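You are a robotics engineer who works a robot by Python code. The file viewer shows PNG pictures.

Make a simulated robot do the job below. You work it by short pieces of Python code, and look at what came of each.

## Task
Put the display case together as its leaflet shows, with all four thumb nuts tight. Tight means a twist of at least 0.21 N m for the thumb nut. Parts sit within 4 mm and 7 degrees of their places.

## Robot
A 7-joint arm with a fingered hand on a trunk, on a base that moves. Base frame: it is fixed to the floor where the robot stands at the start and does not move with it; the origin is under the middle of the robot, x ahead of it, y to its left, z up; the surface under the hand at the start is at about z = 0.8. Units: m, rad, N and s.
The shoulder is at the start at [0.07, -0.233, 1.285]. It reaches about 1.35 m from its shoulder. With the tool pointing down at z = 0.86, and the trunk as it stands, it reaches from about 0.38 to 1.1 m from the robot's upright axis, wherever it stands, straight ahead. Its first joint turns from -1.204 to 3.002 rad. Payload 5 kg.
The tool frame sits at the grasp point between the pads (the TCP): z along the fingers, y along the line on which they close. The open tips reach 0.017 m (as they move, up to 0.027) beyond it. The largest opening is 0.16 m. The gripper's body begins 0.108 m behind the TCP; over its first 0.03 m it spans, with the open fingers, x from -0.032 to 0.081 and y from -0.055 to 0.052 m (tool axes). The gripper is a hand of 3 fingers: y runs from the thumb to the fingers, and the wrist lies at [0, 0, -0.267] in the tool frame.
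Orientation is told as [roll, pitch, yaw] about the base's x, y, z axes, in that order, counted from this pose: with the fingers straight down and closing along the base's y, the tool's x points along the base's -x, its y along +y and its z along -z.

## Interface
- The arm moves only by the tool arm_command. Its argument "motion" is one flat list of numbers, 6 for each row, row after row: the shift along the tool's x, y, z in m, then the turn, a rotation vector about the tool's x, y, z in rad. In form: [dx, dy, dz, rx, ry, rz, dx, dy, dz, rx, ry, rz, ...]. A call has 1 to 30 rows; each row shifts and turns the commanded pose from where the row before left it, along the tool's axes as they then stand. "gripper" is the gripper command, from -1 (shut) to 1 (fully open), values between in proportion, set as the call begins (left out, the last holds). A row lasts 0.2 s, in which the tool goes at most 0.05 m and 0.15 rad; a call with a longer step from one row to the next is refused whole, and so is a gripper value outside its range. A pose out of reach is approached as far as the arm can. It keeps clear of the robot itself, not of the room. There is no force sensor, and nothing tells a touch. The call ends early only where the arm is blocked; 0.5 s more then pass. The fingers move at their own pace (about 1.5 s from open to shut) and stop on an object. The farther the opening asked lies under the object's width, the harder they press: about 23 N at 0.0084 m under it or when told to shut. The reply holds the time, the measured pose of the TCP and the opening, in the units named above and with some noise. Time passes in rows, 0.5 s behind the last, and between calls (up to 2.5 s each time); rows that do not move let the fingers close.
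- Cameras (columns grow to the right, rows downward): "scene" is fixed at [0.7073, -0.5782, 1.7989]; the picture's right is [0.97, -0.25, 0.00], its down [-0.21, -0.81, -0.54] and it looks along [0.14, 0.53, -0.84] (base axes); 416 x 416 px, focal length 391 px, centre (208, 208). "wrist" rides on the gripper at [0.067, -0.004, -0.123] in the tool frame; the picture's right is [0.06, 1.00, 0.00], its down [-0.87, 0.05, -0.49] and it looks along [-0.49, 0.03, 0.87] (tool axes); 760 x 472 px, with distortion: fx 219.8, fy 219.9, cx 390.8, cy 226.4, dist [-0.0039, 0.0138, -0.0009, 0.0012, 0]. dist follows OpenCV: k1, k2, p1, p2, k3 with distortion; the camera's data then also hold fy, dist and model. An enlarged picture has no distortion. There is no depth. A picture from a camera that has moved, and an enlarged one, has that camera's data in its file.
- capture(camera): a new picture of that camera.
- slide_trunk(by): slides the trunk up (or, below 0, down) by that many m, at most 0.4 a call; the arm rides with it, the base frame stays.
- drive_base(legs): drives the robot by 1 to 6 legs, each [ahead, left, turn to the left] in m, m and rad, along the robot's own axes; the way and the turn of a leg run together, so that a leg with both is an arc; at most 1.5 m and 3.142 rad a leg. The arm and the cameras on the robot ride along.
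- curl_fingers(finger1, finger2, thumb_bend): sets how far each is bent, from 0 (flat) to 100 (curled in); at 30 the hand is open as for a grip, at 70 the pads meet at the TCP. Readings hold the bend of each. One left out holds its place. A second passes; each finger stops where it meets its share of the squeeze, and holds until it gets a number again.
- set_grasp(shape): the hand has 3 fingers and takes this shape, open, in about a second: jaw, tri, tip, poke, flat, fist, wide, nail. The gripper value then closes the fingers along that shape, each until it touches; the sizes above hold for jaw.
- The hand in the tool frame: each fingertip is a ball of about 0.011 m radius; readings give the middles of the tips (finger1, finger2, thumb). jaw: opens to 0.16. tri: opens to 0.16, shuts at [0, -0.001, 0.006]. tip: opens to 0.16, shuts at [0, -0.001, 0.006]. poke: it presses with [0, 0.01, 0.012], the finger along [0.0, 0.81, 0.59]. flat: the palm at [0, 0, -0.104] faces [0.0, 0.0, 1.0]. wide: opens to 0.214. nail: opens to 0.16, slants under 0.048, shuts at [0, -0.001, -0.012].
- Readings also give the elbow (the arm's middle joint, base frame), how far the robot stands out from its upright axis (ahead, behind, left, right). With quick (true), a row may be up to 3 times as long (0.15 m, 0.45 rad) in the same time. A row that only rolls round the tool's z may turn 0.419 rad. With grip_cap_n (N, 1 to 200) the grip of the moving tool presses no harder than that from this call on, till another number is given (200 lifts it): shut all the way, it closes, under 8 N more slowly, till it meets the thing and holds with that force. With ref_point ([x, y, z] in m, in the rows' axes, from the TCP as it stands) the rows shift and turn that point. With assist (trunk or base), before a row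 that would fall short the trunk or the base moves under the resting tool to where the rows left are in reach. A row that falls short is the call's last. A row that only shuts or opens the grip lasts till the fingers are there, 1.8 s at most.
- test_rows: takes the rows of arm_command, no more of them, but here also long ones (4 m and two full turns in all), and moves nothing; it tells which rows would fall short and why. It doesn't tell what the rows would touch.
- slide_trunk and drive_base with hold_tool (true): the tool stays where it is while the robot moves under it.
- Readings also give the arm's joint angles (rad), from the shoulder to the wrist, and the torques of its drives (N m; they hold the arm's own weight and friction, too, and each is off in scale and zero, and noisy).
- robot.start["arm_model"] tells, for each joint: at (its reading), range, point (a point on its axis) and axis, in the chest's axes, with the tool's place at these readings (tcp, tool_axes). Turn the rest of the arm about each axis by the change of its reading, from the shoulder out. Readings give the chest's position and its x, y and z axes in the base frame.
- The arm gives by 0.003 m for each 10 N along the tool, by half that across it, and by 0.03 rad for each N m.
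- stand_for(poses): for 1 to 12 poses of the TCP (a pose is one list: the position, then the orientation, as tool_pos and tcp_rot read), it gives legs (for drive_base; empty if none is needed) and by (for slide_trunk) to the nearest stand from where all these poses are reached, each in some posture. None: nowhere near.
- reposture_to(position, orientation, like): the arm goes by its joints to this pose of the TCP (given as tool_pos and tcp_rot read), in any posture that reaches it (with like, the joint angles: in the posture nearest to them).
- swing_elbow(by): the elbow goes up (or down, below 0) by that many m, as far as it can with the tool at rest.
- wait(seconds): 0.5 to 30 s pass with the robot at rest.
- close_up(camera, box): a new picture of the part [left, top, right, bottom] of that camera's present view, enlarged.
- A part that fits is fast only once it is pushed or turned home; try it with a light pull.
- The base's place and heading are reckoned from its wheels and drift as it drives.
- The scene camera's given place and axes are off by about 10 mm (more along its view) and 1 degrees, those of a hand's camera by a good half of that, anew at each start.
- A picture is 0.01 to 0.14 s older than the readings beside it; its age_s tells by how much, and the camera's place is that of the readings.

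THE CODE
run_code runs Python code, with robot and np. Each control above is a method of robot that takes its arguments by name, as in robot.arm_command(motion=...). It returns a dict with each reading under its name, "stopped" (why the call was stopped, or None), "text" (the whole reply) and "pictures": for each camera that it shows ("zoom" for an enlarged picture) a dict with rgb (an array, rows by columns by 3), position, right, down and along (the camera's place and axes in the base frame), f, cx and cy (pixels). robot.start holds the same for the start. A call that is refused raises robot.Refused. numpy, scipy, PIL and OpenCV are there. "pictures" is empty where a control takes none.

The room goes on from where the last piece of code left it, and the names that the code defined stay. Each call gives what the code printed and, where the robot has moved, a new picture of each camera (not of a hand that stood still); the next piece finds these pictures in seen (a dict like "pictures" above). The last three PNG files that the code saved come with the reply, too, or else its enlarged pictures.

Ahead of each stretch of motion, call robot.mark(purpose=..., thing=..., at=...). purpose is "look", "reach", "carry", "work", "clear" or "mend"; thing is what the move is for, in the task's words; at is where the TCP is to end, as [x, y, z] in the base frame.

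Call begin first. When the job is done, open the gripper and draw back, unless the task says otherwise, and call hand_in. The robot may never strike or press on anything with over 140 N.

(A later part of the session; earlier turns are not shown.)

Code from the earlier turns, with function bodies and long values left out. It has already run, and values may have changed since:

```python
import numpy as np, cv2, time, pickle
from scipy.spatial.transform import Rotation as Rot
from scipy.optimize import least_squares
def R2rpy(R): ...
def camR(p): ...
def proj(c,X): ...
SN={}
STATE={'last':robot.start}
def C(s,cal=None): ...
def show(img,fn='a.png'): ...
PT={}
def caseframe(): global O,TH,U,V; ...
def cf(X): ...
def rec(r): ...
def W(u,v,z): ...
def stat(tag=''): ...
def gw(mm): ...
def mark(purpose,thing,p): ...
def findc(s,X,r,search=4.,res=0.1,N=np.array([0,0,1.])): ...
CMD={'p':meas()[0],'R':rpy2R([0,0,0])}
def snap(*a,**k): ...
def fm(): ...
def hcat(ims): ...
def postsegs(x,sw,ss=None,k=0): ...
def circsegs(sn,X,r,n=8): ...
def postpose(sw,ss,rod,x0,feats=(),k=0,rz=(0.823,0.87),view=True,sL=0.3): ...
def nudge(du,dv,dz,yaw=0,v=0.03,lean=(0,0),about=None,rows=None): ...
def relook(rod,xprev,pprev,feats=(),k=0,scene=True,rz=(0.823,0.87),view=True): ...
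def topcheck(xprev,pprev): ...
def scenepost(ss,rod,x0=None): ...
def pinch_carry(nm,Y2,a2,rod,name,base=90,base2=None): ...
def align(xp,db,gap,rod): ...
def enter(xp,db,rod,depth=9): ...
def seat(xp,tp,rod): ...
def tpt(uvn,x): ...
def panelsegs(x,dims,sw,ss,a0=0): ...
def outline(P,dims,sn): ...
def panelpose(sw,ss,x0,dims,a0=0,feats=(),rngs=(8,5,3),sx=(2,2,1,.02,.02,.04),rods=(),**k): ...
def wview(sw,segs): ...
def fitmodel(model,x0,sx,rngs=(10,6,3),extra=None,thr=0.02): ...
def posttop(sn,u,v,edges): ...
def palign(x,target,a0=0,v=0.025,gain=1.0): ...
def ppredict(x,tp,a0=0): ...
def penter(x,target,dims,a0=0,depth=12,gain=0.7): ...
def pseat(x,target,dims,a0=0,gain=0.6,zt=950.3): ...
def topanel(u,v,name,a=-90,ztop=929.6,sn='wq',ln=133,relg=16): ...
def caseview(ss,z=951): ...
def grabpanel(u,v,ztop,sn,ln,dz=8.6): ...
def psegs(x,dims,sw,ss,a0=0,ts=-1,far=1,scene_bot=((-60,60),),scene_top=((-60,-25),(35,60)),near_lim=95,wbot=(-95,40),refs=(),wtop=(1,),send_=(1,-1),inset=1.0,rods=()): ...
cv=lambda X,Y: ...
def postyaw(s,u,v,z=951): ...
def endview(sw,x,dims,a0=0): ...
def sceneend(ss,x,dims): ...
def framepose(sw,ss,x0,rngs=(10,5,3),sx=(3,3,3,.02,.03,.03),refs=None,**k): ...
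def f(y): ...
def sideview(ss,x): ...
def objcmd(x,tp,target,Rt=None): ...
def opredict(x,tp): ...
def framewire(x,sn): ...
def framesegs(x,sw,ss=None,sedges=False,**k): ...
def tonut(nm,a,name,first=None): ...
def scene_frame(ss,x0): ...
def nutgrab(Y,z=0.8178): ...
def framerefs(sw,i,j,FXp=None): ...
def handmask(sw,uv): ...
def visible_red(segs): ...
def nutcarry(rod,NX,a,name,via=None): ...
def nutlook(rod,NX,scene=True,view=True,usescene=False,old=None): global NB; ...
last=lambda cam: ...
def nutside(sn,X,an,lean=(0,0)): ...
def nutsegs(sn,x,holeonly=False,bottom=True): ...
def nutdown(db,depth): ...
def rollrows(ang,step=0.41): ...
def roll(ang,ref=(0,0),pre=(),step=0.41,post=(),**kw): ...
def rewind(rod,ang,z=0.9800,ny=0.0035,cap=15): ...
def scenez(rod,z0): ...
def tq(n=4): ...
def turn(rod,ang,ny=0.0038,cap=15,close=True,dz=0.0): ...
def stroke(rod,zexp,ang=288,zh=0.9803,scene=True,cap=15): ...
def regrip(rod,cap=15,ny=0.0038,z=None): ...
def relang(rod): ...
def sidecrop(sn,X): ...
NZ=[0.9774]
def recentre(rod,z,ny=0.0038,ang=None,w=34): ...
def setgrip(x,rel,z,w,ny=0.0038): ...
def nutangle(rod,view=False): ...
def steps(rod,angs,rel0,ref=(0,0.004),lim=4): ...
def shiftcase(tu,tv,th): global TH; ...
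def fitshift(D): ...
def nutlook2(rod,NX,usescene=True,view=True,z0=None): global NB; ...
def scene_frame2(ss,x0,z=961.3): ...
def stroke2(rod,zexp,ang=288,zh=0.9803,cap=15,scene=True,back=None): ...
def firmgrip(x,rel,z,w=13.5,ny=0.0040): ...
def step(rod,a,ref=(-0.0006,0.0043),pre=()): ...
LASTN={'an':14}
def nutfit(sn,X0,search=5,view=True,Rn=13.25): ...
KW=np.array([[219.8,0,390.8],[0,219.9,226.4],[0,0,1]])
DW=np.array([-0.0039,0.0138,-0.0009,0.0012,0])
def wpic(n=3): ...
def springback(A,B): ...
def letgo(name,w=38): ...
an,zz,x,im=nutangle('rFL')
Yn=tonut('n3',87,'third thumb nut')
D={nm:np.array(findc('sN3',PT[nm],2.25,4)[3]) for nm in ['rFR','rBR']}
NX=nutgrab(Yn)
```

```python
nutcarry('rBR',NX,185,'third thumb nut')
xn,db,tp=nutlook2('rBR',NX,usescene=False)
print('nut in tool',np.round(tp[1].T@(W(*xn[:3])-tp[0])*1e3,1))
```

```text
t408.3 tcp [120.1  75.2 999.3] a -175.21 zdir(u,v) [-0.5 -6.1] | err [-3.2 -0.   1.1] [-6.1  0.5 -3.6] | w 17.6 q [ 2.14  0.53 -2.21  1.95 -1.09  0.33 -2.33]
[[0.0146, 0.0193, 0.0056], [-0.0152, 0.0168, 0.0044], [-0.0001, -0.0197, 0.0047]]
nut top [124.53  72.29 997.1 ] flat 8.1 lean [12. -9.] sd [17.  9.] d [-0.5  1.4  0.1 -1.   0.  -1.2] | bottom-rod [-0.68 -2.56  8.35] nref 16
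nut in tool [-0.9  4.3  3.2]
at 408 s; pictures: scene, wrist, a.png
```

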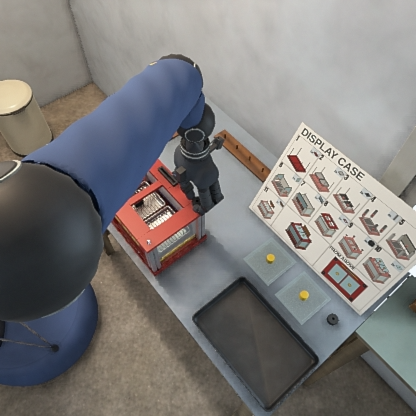

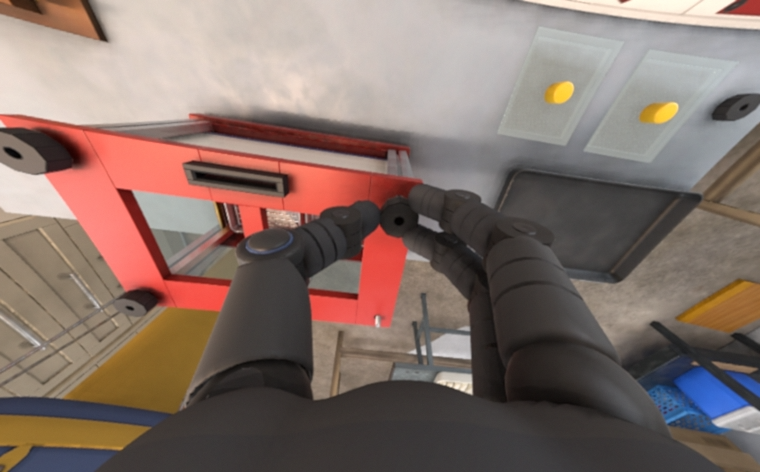

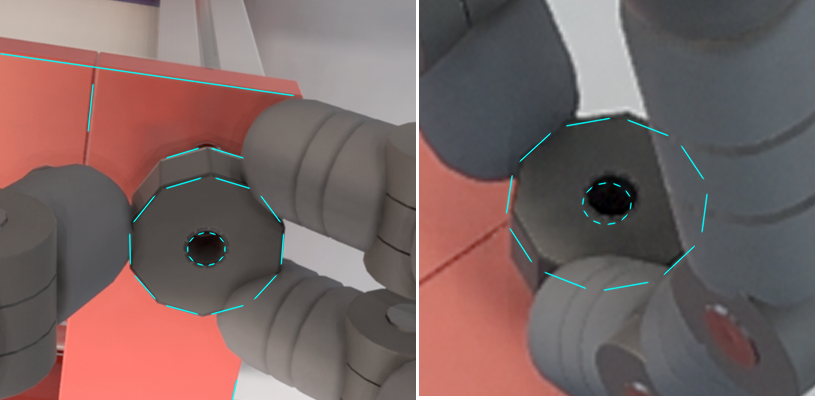

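```python
xn,db,tp=nutlook2('rBR',NX,usescene=True)
print('nut in tool',np.round(tp[1].T@(W(*xn[:3])-tp[0])*1e3,1))
snap('wlid1','wrist',(470,0,760,180),S=4)   # lids seen on the way, for later
snap('whold1','wrist',(160,130,320,230),S=5)
show(hcat([SN['wlid1']['img'],SN['whold1']['img']]),'b.png')
```

```text
tri [124.08  73.65 997.13] tool pred [124.67  74.12 996.98]
nut top [124.33  73.07 997.83] flat 7.3 lean [-16.  25.] sd [17. 10.] d [-0.5  1.2  0.1 -1.   0.1 -1.6] | bottom-rod [-0.43 -2.33  9.08] nref 16
nut in tool [-0.3  4.2  2.5]
at 408 s; pictures: a.png, b.png
```

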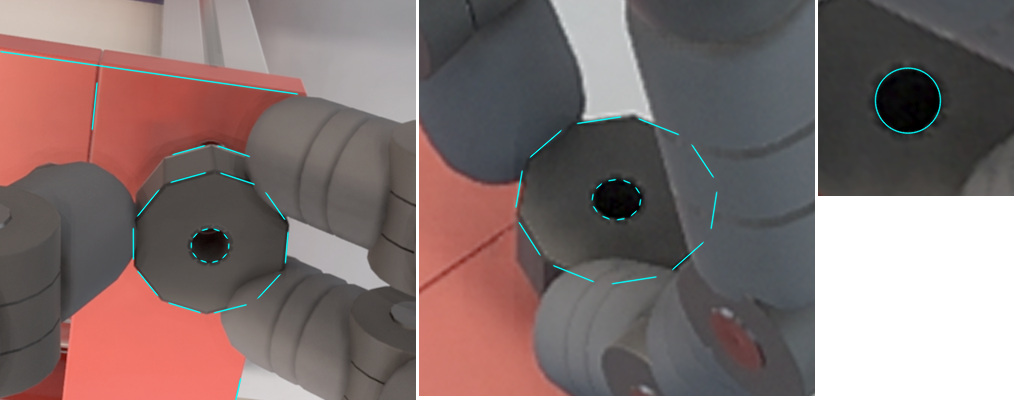

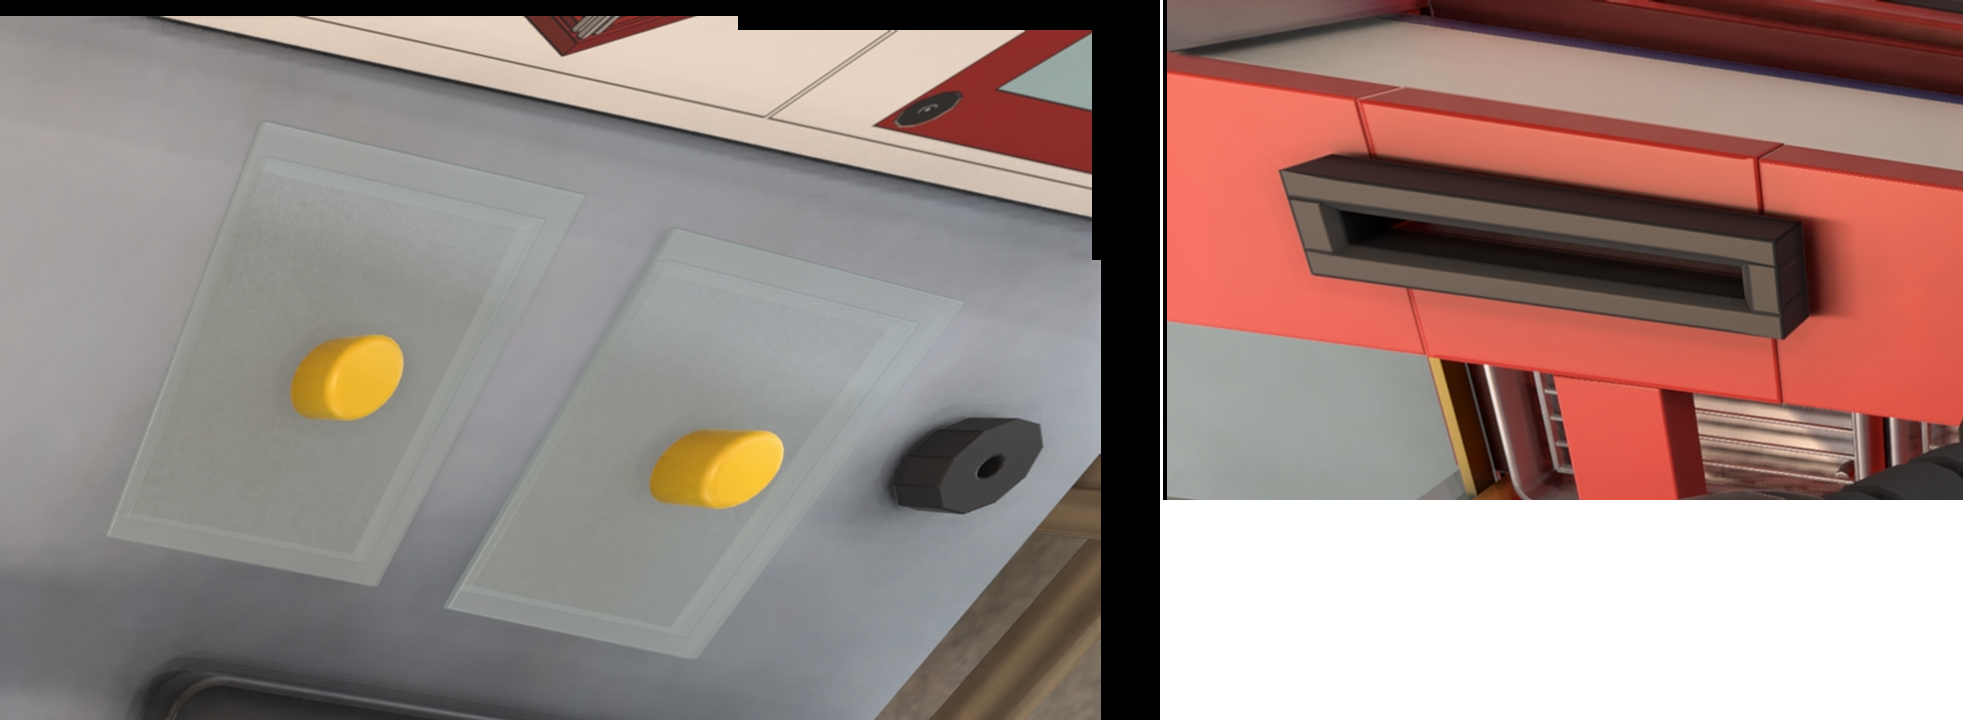

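```python
nudge(0.5,1.9,2.3-8.8,v=0.02)
NX=np.array([-0.4,4.2,2.6])*1e-3
xn,db,tp=nutlook2('rBR',NX)
```

```text
t409.3 tcp [122.1  75.4 993.9] a -175.32 zdir(u,v) [-0.5 -6.1] | err [-1.6 -1.8  2.2] [-6.1  0.5 -5.6] | w 17.1 q [ 2.13  0.52 -2.22  1.95 -1.09  0.32 -2.33]
tri [124.9   74.85 990.98] tool pred [125.22  75.07 990.67]
nut top [124.99  74.15 991.57] flat 7.1 lean [ 2. 37.] sd [17.  9.] d [-0.6  1.2 -0.2 -1.  -0.2 -0.9] | bottom-rod [-0.06 -1.43  2.82] nref 16
at 409 s; pictures: scene, wrist, a.png
```

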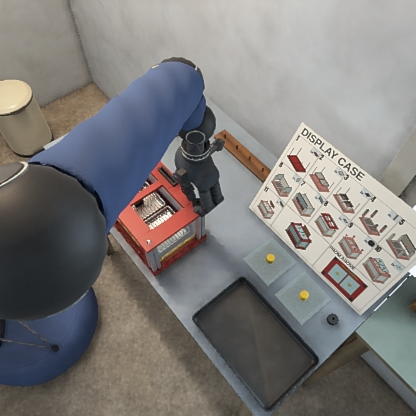

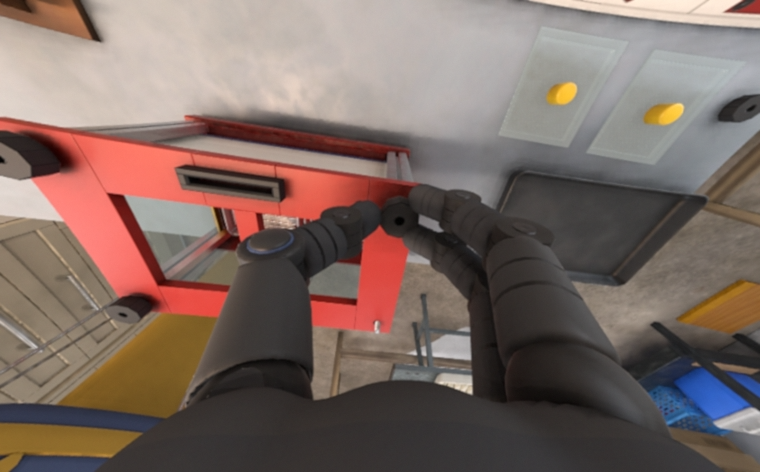

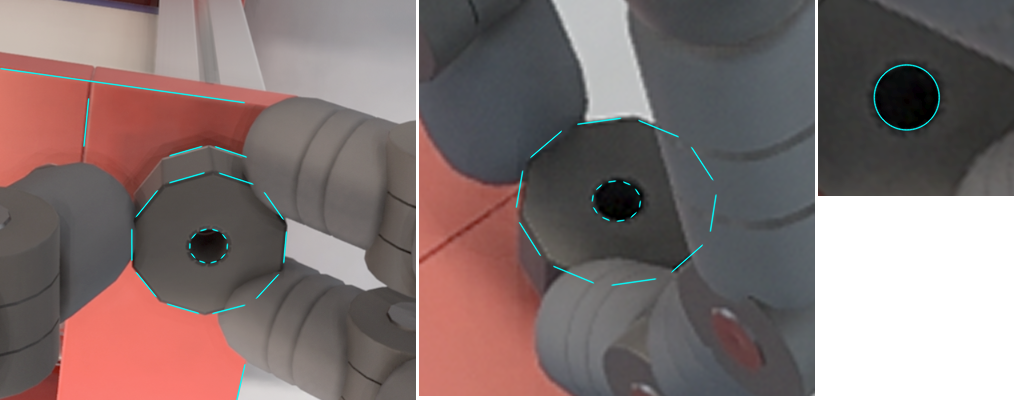

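```python
nutdown(np.array([0,-0.9,2.6]),4.5)
xn,db,tp=nutlook2('rBR',NX)
print('nut in tool',np.round(tp[1].T@(W(*xn[:3])-tp[0])*1e3,1))
```

```text
down t410.8 tcp [121.2  77.7 986.9] a -175.32 zdir(u,v) [-0.5 -6.1] | err [-2.6 -0.4  2.3] [-6.1  0.5 -5.6] | w 17.1 q [ 2.12  0.52 -2.22  1.94 -1.08  0.31 -2.33]
[48.3, -5.75, 24.51, -12.54, -0.07, -0.6, -0.18] [[0.0146, 0.0193, 0.0056], [-0.0152, 0.0168, 0.0044], [-0.0001, -0.0197, 0.0047]]
tri [125.6   76.12 984.52] tool pred [125.72  76.91 984.62]
nut top [125.82  75.37 985.18] flat 7.2 lean [9. 9.] sd [18.  9.] d [-0.4  1.2  0.  -0.9 -0.1 -1.2] | bottom-rod [ 0.67  0.24 -3.57] nref 15
nut in tool [-0.7  4.6  2.7]
at 411 s; pictures: scene, wrist, a.png
```

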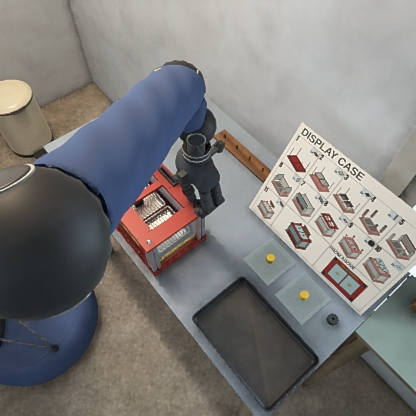

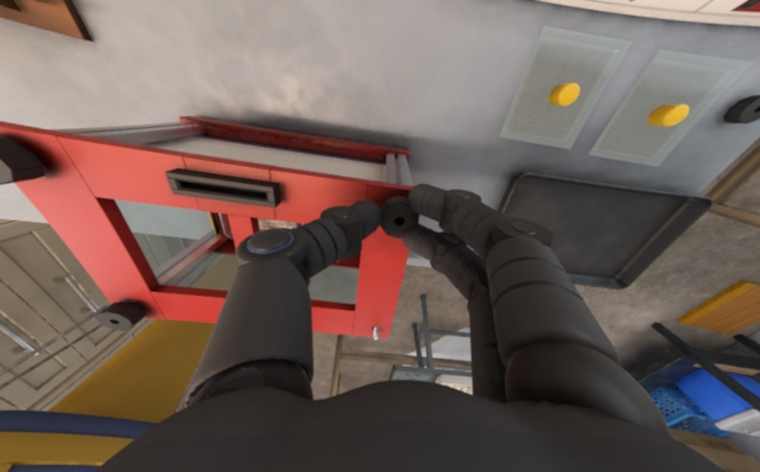

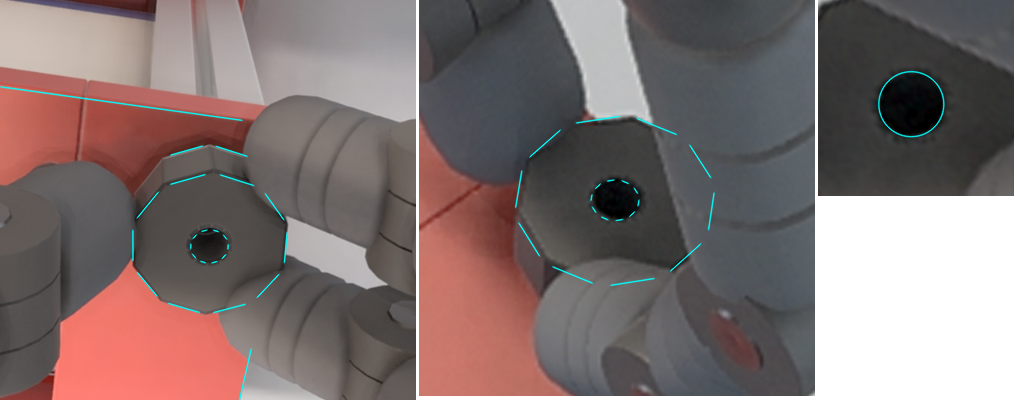

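```python
mark('work','third thumb nut',CMD['p']-[0,0,0.007])
r=roll(4.92,(-0.0005,0.0041),pre=[(-0.0004,-0.0003,0.0033,0,0,0)])
NZ[0]=0.9808
an,z,x,im=nutangle('rBR'); z,im2=scenez('rBR',0.9808); show(hcat([im,im2]))
```

```text
roll t414.4 tcp [123.3  72.3 982.3] a -97.00 zdir(u,v) [-0.9  1.1] | err [-3.3 -1.3  1. ] [ 1.1  0.9 -1.8] | w 16.6 q [ 1.96  0.61 -1.99  1.94 -1.28  0.23  2.54]
   tq [50.63, -3.52, 26.36, -12.54, -1.2, -1.06, -0.36] [[15.1, 17.4, 6.4], [-15.2, 16.8, 4.4], [-0.1, -19.7, 4.7]]
   nut flat -16 rel hand 9.0 in tool [-1.2  3.3  1.5] off rod [ 0.2 -0.1]
   scene z 979.8 miss [-0.04 -0.05]
at 414 s; pictures: scene, wrist, a.png
```

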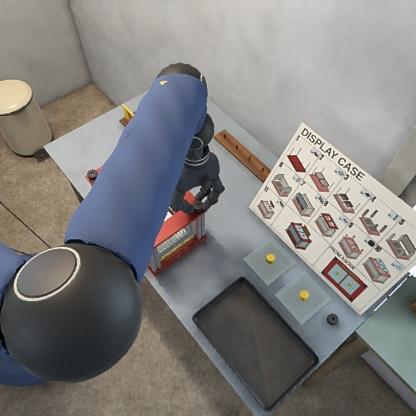

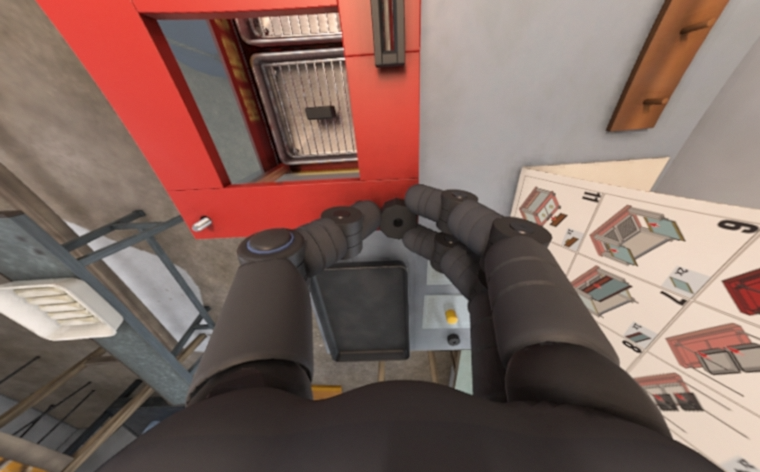

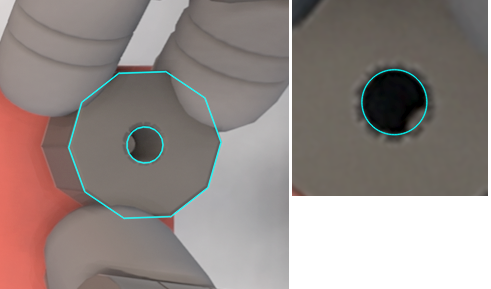

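```python
rewind('rBR',np.radians(290),z=0.9806,ny=0.0038)
NZ[0]=0.980; an,z,x,im=nutangle('rBR'); z,im0=scenez('rBR',0.9798)
z,im1=stroke2('rBR',0.9792,zh=0.9806,ang=290)
show(hcat([im,im0,im1]))
```

```text
roll t419.8 tcp [122.4  74.8 981.3] a -167.07 zdir(u,v) [ 0.4 -1.9] | err [-1.9 -1.   1.6] [-1.9 -0.5 -3.1] | w 39.6 q [ 2.22  0.45 -2.39  1.96 -0.91  0.35 -2.42]
   tq [47.8, -5.34, 21.04, -13.69, -0.28, -0.39, -0.18] [[15.7, 31.1, 6.2], [-15.3, 31.1, 6.9], [0.2, -32.2, 4.3]]
   nut flat -17 rel hand 6.0 in tool [0.5 3.3 1.5] off rod [0.3 0.2]
   scene z 979.9 miss [-0.02 -0.02]
roll t424.6 tcp [124.6  71.5 978.2] a -97.34 zdir(u,v) [-4.5 -3.5] | err [-2.4 -1.5 -0.7] [-3.5  4.5 -7.8] | w 14.9 q [ 1.95  0.61 -1.98  1.93 -1.29  0.22  2.54]
   tq [52.48, -2.86, 26.66, -11.6, -1.5, -1.04, -0.49] [[14.7, 17.7, 6.4], [-14.6, 17.3, 5.2], [0.4, -17.1, 4.1]]
   nut flat -14 rel hand 11.4 in tool [ 0.7  4.4 -0.1] off rod [-0.3  0.7]
roll t430.2 tcp [122.6  74.9 981.5] a -167.07 zdir(u,v) [ 1.1 -4.9] | err [-0.8 -1.   1.1] [-4.9 -1.1 -3.1] | w 40.7 q [ 2.24  0.43 -2.42  1.96 -0.87  0.36 -2.41]
   tq [46.88, -4.81, 20.32, -13.65, -0.28, -0.23, -0.48] [[15.3, 30.3, 5.6], [-15.7, 30.2, 5.7], [-0.3, -32.5, 5.4]]
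   scene z 979.2 miss [-0.01 -0.01]
at 430 s; pictures: scene, wrist, a.png
```

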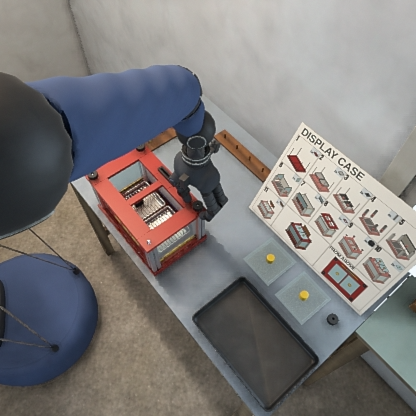

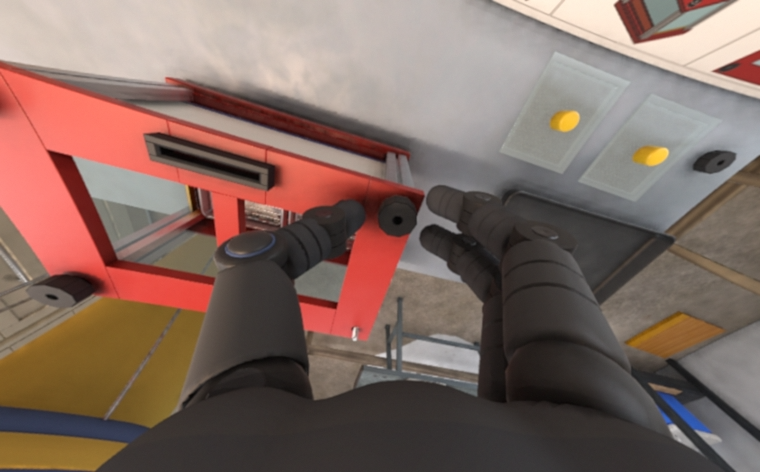

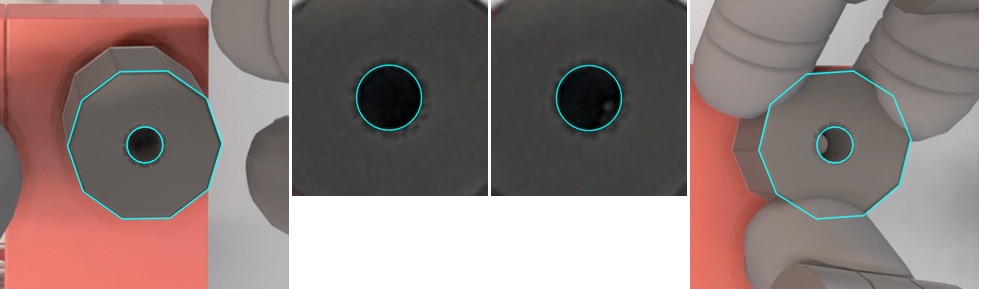

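```python
z,im1=stroke2('rBR',0.9784,zh=0.9812,ang=288)
if z is not None and z>0.9780:
    z,im2=stroke2('rBR',0.9776,zh=0.9810,ang=288); show(hcat([im1,im2]))
else: show(im1)
```

```text
roll t434.3 tcp [124.7  71.9 980.2] a -95.34 zdir(u,v) [-3.1 -0.7] | err [-1.1 -1.2  0.5] [-0.7  3.1 -7.7] | w 18.2 q [ 1.97  0.61 -2.    1.94 -1.27  0.23  2.51]
   tq [50.37, -5.83, 28.87, -9.71, 0.02, 0.58, -0.22] [[14.8, 19.3, 6.5], [-14.3, 19.7, 5.4], [-0.2, -19.1, 4.1]]
   nut flat 3 rel hand -9.7 in tool [0.5 4.6 2.2] off rod [0.1 0.7]
roll t439.1 tcp [121.2  74.6 981.7] a -166.90 zdir(u,v) [ 2.4 -1.5] | err [-0.7 -1.6  1.4] [-1.5 -2.4 -0.1] | w 40.2 q [ 2.23  0.44 -2.41  1.96 -0.89  0.36 -2.42]
   tq [48.49, -4.77, 21.2, -13.01, -0.22, -0.4, -0.26] [[14.7, 30.1, 5.9], [-15.1, 31.4, 6.1], [0.5, -32.0, 5.5]]
   scene z 978.3 miss [-0.02 -0.03]
roll t443.4 tcp [124.6  71.9 980.4] a -94.99 zdir(u,v) [2.2 1.8] | err [-0.5 -0.8  0.9] [ 1.8 -2.2 -1.7] | w 17.5 q [ 1.96  0.61 -1.99  1.94 -1.28  0.22  2.51]
   tq [49.54, -5.07, 29.76, -8.15, 0.14, 1.02, -0.43] [[15.7, 18.2, 5.9], [-15.4, 19.9, 6.0], [0.6, -18.9, 4.0]]
   nut flat 9 rel hand -3.9 in tool [-0.2  4.5  3.1] off rod [0.5 0.5]
roll t448.4 tcp [119.   75.7 982.5] a -166.90 zdir(u,v) [ 0.9 -3.9] | err [-2.6 -0.1  2.7] [-3.9 -0.9 -0.1] | w 40.9 q [ 2.24  0.42 -2.43  1.97 -0.86  0.36 -2.41]
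   tq [47.77, -6.1, 19.23, -13.48, -0.22, -0.36, -0.41] [[15.5, 31.1, 6.1], [-15.0, 30.5, 6.1], [0.7, -32.7, 4.8]]
   scene z 977.3 miss [-0.02 -0.02]
at 448 s; pictures: scene, wrist, a.png
```

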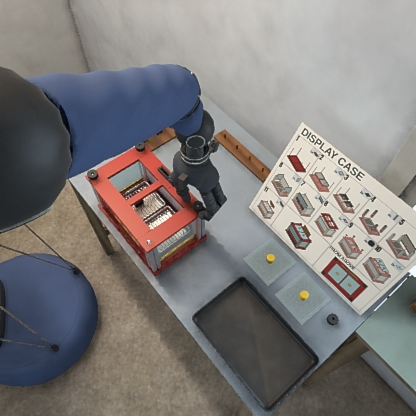

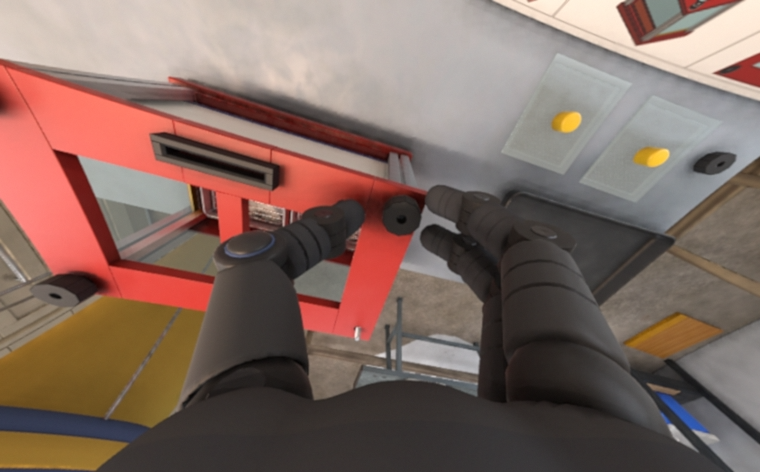

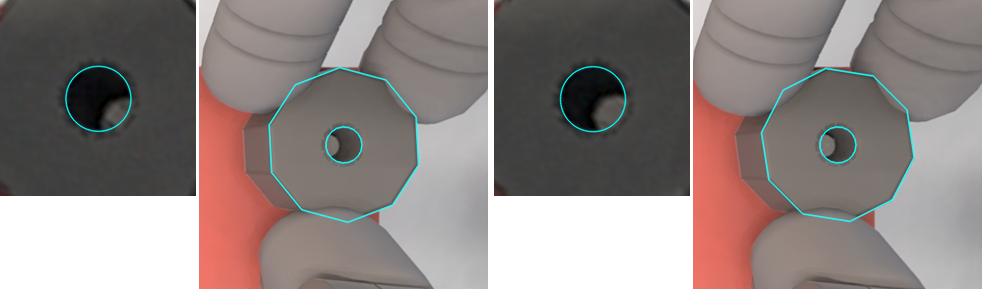

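```python
NZ[0]=0.9768; p,R=fm()
turn('rBR',np.radians(288),cap=15,dz=float(np.clip(p[2]-0.9806,-0.001,0.002))*0.8); an,z,x,im1=nutangle('rBR')
rel=(an-np.degrees(R2rpy(fm()[1])[2]-TH)+18)%36-18; show(im1)
z,im0=scenez('rBR',0.9766)
```

```text
roll t452.5 tcp [125.   70.  979.9] a -95.51 zdir(u,v) [-4.3 -2.6] | err [-1.1 -2.8  1.7] [ -2.6   4.3 -10.7] | w 13.8 q [ 1.97  0.6  -2.01  1.94 -1.26  0.23  2.51]
   tq [48.19, -7.14, 28.81, -9.27, 0.62, -0.06, -0.4] [[15.0, 16.5, 4.8], [-14.9, 13.9, 5.7], [-0.4, -14.6, 4.0]]
   nut flat 2 rel hand -10.5 in tool [1.  5.6 2.7] off rod [-0.2  0.4]
   scene z 976.5 miss [-0. -0.]
at 453 s; pictures: scene, wrist, a.png
```

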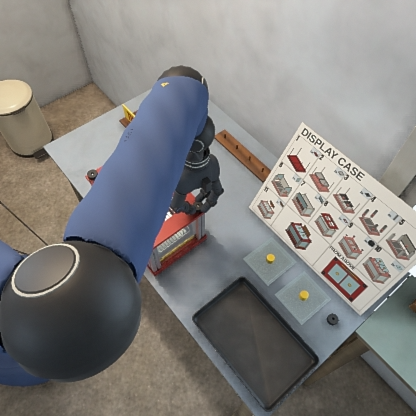

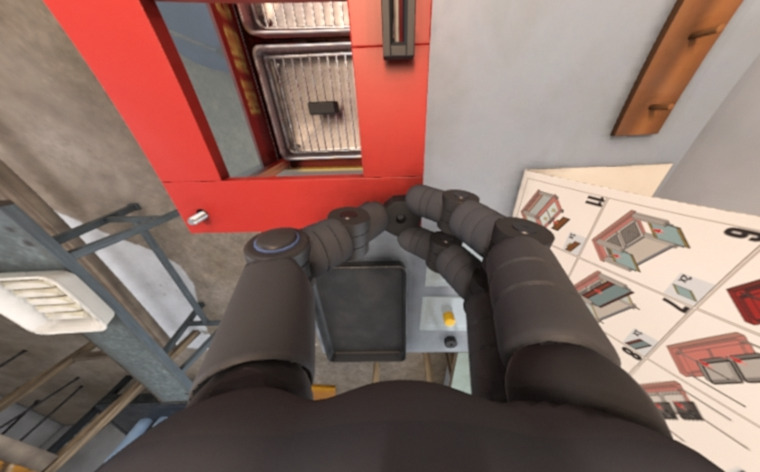

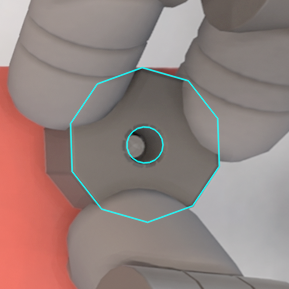

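```python
rewind('rBR',np.radians(205.5),z=0.9788,ny=0.0040,cap=200)
NZ[0]=0.9768
an,zz,x,im=nutangle('rBR'); z,im2=scenez('rBR',0.9765); show(hcat([im,im2])); print(fm()[0][2])
```

```text
roll t456.5 tcp [125.3  79.9 979.4] a 110.64 zdir(u,v) [-0.5 -4.4] | err [ 1.  -1.8  2. ] [-4.4  0.5  0.6] | w 40.2 q [ 2.13  0.51 -2.26  1.93 -1.05  0.32 -1.03]
   tq [46.81, -5.82, 22.74, -13.44, -0.32, -0.56, -0.33] [[15.0, 31.5, 5.8], [-14.1, 30.0, 5.9], [0.0, -32.1, 5.1]]
   nut flat 2 rel hand -0.7 in tool [-1.1  4.3  2.6] off rod [ 0.8 -0. ]
   scene z 976.7 miss [-0.27 -0.34]
0.9793656238112649
at 457 s; pictures: scene, wrist, a.png
```

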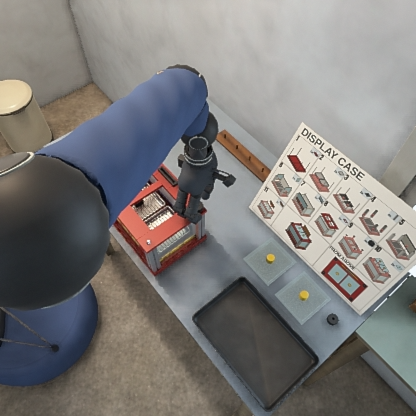

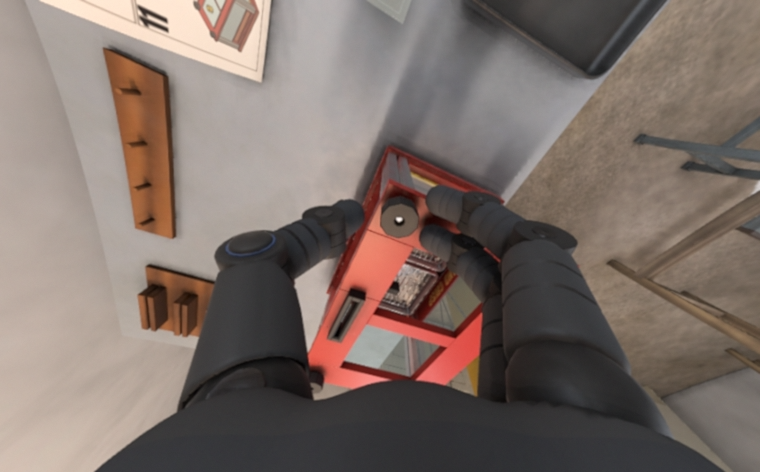

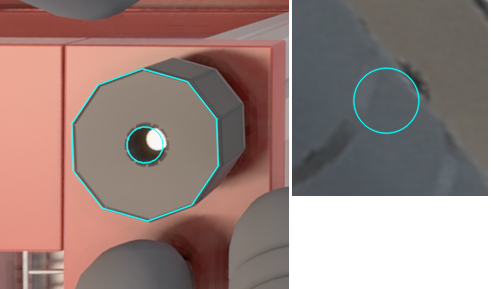

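```python
pre=[(-0.0007,0.0,0.0004,0,0,np.radians(0.7))]+[(0,)*6]*3
r=roll(1.0,(-0.0004,0.0043),pre=pre,gripper=gw(13.5),grip_cap_n=200)
an,zz,x,im=nutangle('rBR'); LASTN['an']=an; ims=[im]
rel=(an-np.degrees(R2rpy(fm()[1])[2]-TH)+18)%36-18; t7=r['joint torques'][6]
if abs(rel)<7 and t7<-0.05:
    slip,t7,im=step('rBR',0.75); ims.append(im)
    if slip<6 and t7<-0.05:
        slip,t7,im=step('rBR',0.6); ims.append(im)
show(hcat(ims))
```

```text
roll t458.6 tcp [129.2  78.8 979.3] a 52.49 zdir(u,v) [-1.3  4.8] | err [ 1.4 -1.7  2.3] [ 4.8  1.4 -2.2] | w 13.3 q [ 2.02  0.58 -2.09  1.92 -1.2   0.25 -0.06]
   tq [51.06, -7.0, 27.62, -11.17, 0.6, -0.22, -0.33] [[15.0, 16.0, 6.5], [-15.5, 17.4, 6.1], [-0.7, -15.3, 3.9]]
   nut flat -7 rel hand 12.5 in tool [-0.1  5.4  3. ] off rod [0.5 0.1]
at 459 s; pictures: scene, wrist, a.png
```

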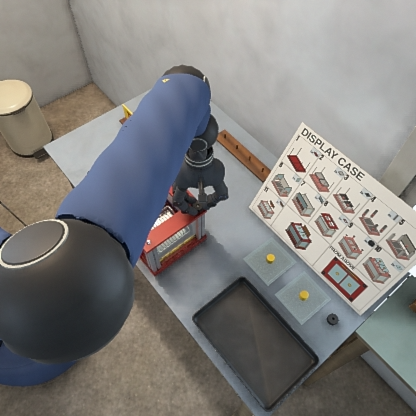

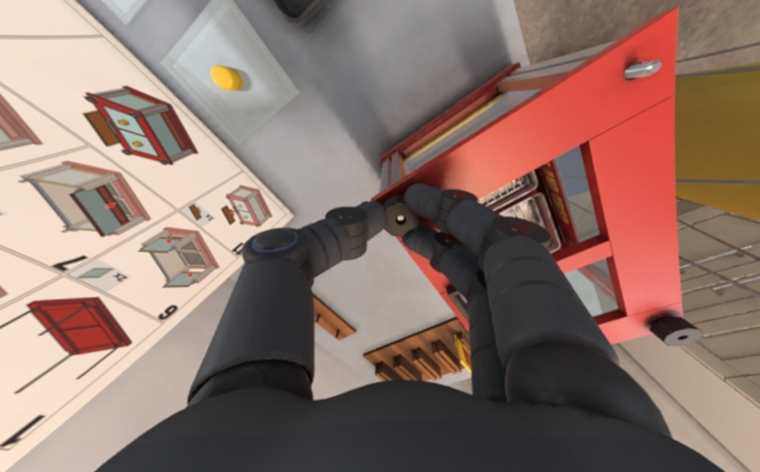

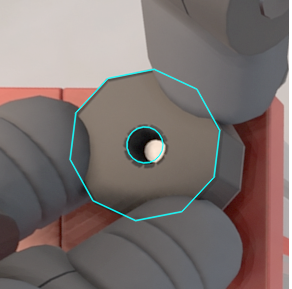

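```python
slip,t7,im=step('rBR',0.5,ref=(-0.0002,0.0048))
sw=[k for k in SN if k.startswith('w')][-1]
show(hcat([im,np.uint8(255*(SN[sw]['img']/255.)**0.6)]))
```

```text
roll t460.0 tcp [128.8  77.  979.8] a 23.72 zdir(u,v) [1.  2.6] | err [-0.4 -1.7  2.8] [ 2.6 -1.  -4.2] | w 13.2 q [ 2.    0.59 -2.06  1.93 -1.22  0.24  0.43]
   tq [44.71, -6.65, 23.64, -9.58, 0.59, 1.13, -0.32] [[15.2, 18.9, 6.2], [-15.5, 17.4, 6.1], [0.0, -19.4, 5.0]]
   nut flat -14 rel hand -1.8 in tool [0.5 5.  3.1] off rod [-0.4  0.1]
   hand turned 28.8, slip 21.8, j7 -0.32
at 460 s; pictures: scene, wrist, a.png
```

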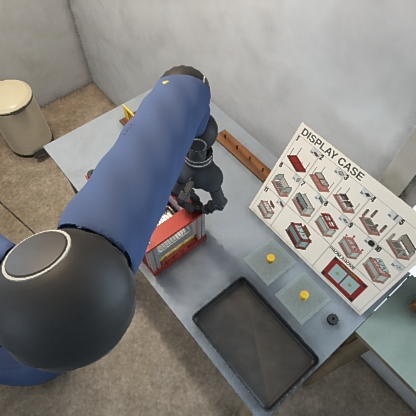

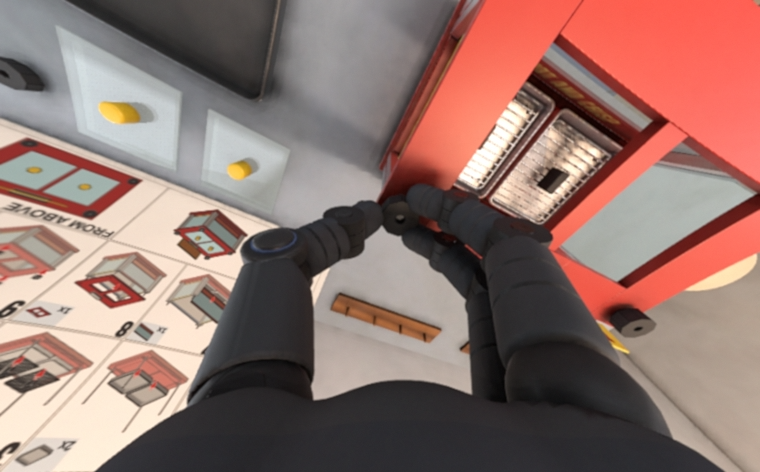

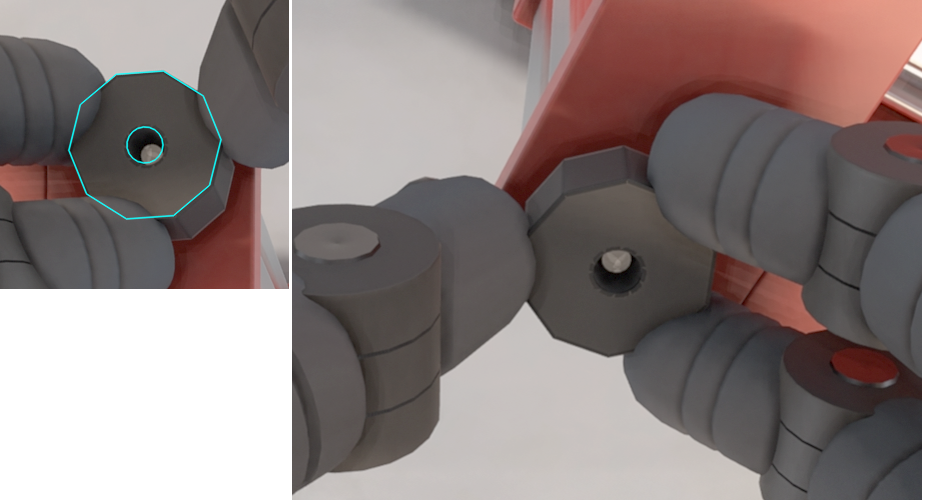

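```python
X=np.r_[PT['rBR'][:2],0.9765]; uv=proj(C('s0'),X)/6; snap('sg1','scene',(uv[0]-34,uv[1]-44,uv[0]+35,uv[1]+25))
im=SN['sg1']['img']; big=cv2.resize(np.uint8(255*(im/255.)**0.55),None,fx=2.2,fy=2.2,interpolation=cv2.INTER_CUBIC)
r=STATE['last']; p,R=fm(); c=C('sg1')
for t in r['fingertips']:
    P=p+R@np.array(t); q=proj(c,P)*2.2; rad=0.011*SN['sg1']['f']/np.linalg.norm(P-c['pos'])*2.2
    cv2.circle(big,(int(q[0]),int(q[1])),int(rad),(0,255,255),1,cv2.LINE_AA)
snap('wg1','wrist',(335,165,461,265),S=6); cw=C('wg1'); w=np.uint8(255*(SN['wg1']['img']/255.)**0.55).copy()
for t in r['fingertips']:
    P=p+R@np.array(t); q=proj(cw,P); rad=0.011*SN['wg1']['f']/np.linalg.norm(P-cw['pos'])
    cv2.circle(w,(int(q[0]),int(q[1])),int(rad),(0,255,255),1,cv2.LINE_AA)
show(hcat([big,w])); print(r['bend'],r['gripper_width'])
```

```text
[66.0, 67.0, 67.0] 0.0132
at 460 s; pictures: a.png
```

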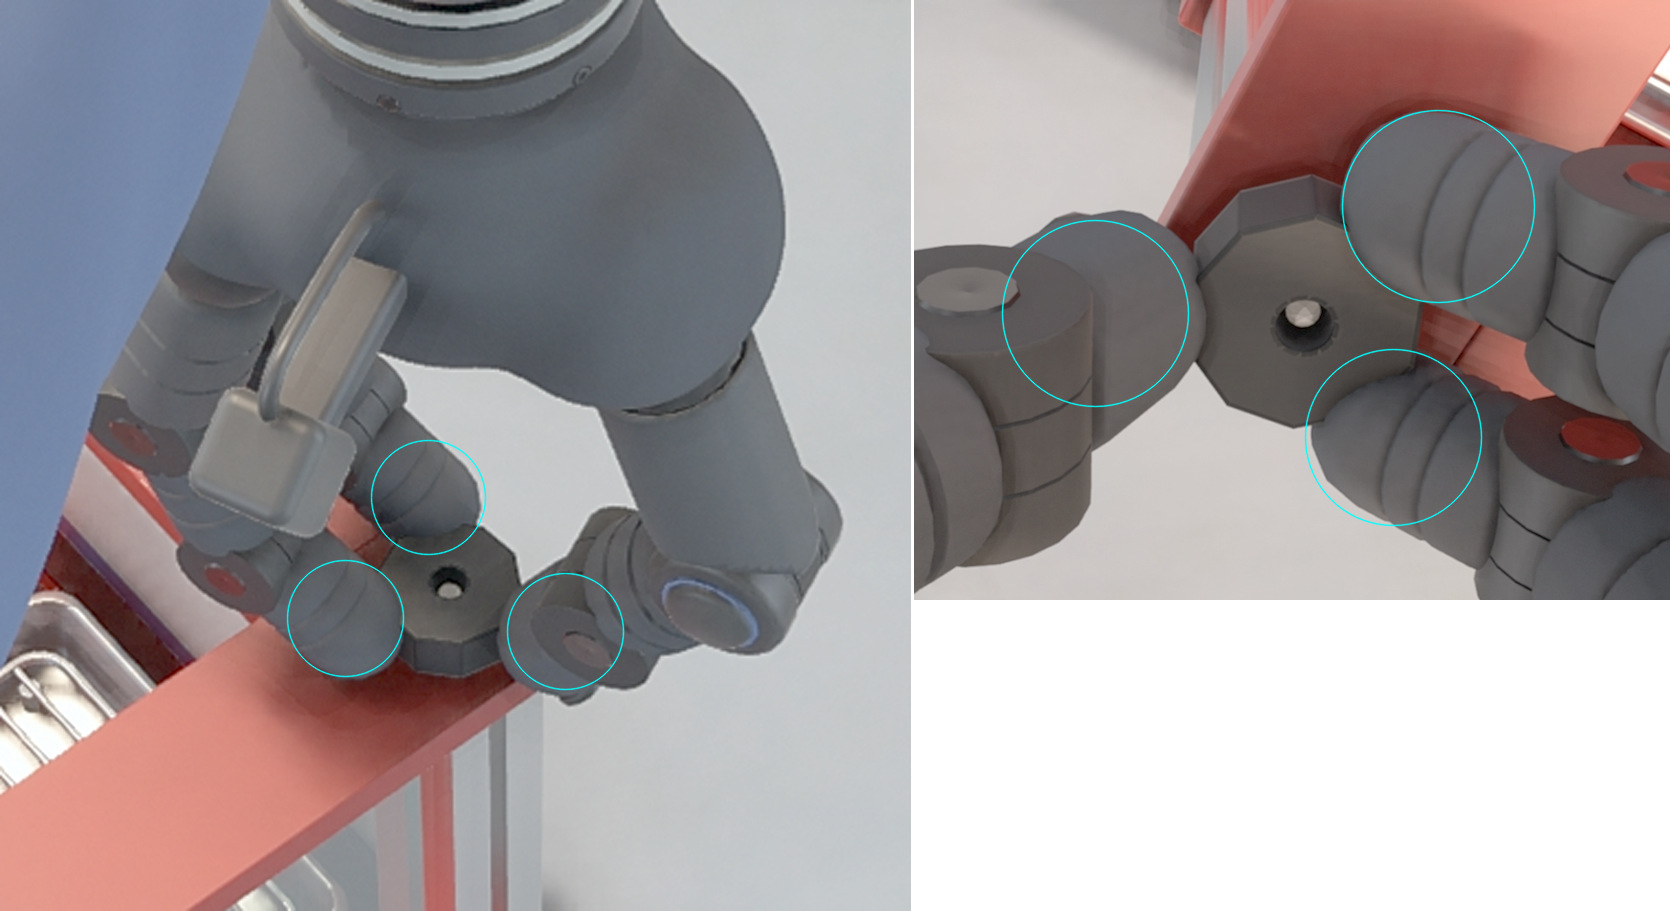

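```python
mark('mend','third thumb nut',CMD['p']-[0,0,0.0012])
rewind('rBR',np.radians(70.2),z=0.9783,ny=0.0040,cap=200)
NZ[0]=0.9765
an,zz,x,im=nutangle('rBR'); z,im2=scenez('rBR',0.9765); show(hcat([im,im2])); print(fm()[0][2])
```

```text
roll t462.5 tcp [123.1  78.5 978.6] a 94.31 zdir(u,v) [ -1.2 -11.1] | err [-1.9 -1.6  3.1] [-11.1   1.2   2.6] | w 40.6 q [ 2.06  0.55 -2.16  1.93 -1.14  0.29 -0.78]
   tq [44.89, -5.42, 20.1, -13.47, -0.33, -1.46, -0.39] [[14.9, 31.4, 6.3], [-14.6, 31.5, 6.5], [0.3, -31.6, 5.3]]
   nut flat -17 rel hand -3.3 in tool [2.  3.3 2.4] off rod [-0.1  0.2]
   scene z 976.3 miss [-0.08 -0.1 ]
0.9788221210292634
at 462 s; pictures: scene, wrist, a.png
```

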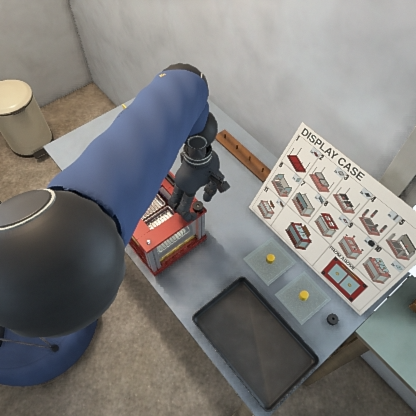

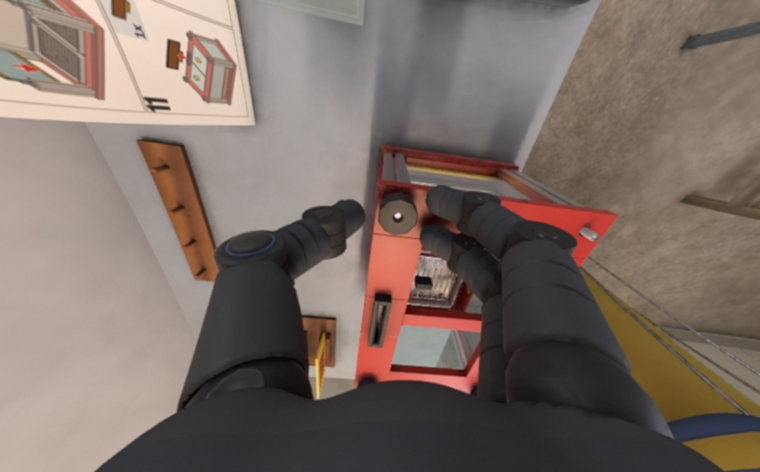

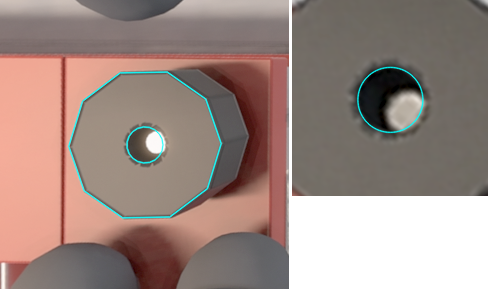

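```python
mark('work','third thumb nut',CMD['p'])
r=roll(0.0575,(0,0.004),pre=[(0.0006,-0.0005,0,0,0,0)],post=[(0,)*6]*2,gripper=gw(13.5),grip_cap_n=200)
an,zz,x,im=nutangle('rBR'); LASTN['an']=an; show(im)
```

```text
roll t464.2 tcp [123.7  80.7 977.9] a 90.87 zdir(u,v) [4.  0.1] | err [-2.   0.1  2.4] [ 0.1 -4.   0.1] | w 16.1 q [ 2.06  0.55 -2.15  1.93 -1.14  0.27 -0.72]
   tq [44.41, -3.82, 18.95, -9.07, -1.18, -0.22, -0.26] [[15.2, 17.9, 5.3], [-15.3, 14.0, 4.2], [-0.3, -15.2, 3.5]]
   nut flat 6 rel hand -12.9 in tool [1.2 5.8 1.8] off rod [ 0.2 -0.2]
at 464 s; pictures: scene, wrist, a.png
```

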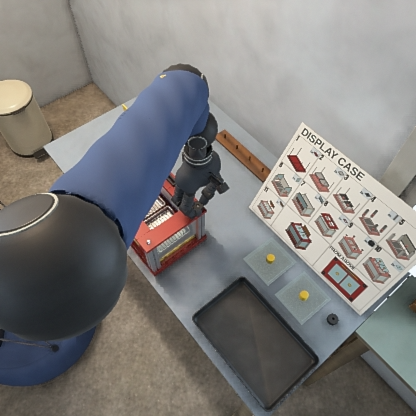

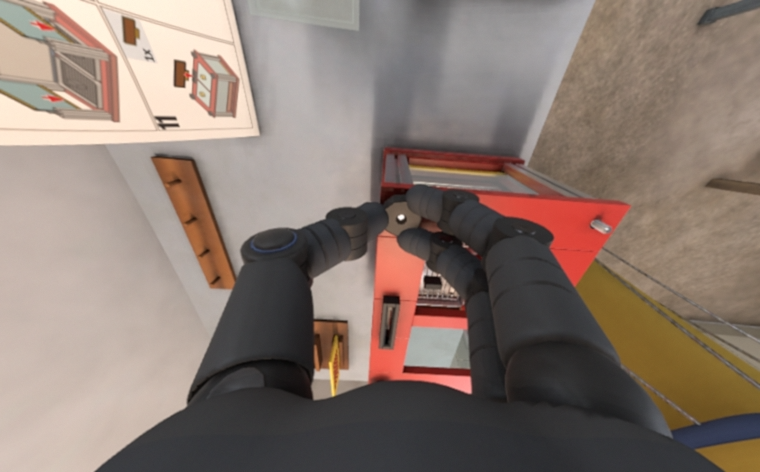

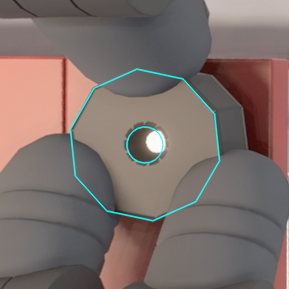

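```python
slip,t7,im=step('rBR',0.75,ref=(0.0003,0.005)); ims=[im]
z,im2=scenez('rBR',0.9763); show(hcat([im,im2]))
```

```text
roll t465.7 tcp [127.6  78.2 978.2] a 47.62 zdir(u,v) [-1.4 -0.1] | err [-1.6 -1.4  2.7] [-0.1  1.4 -4.9] | w 14.6 q [ 2.02  0.58 -2.09  1.92 -1.2   0.26  0.02]
   tq [41.36, -4.69, 17.35, -9.64, -1.4, 0.06, -0.43] [[14.6, 19.4, 5.7], [-15.1, 18.1, 6.2], [0.5, -18.6, 5.2]]
   nut flat -1 rel hand -12.6 in tool [0.8 4.5 2.6] off rod [-0.1 -0.2]
   hand turned 43.3, slip 0.3, j7 -0.43
   scene z 976.2 miss [-0.06 -0.08]
at 466 s; pictures: scene, wrist, a.png
```

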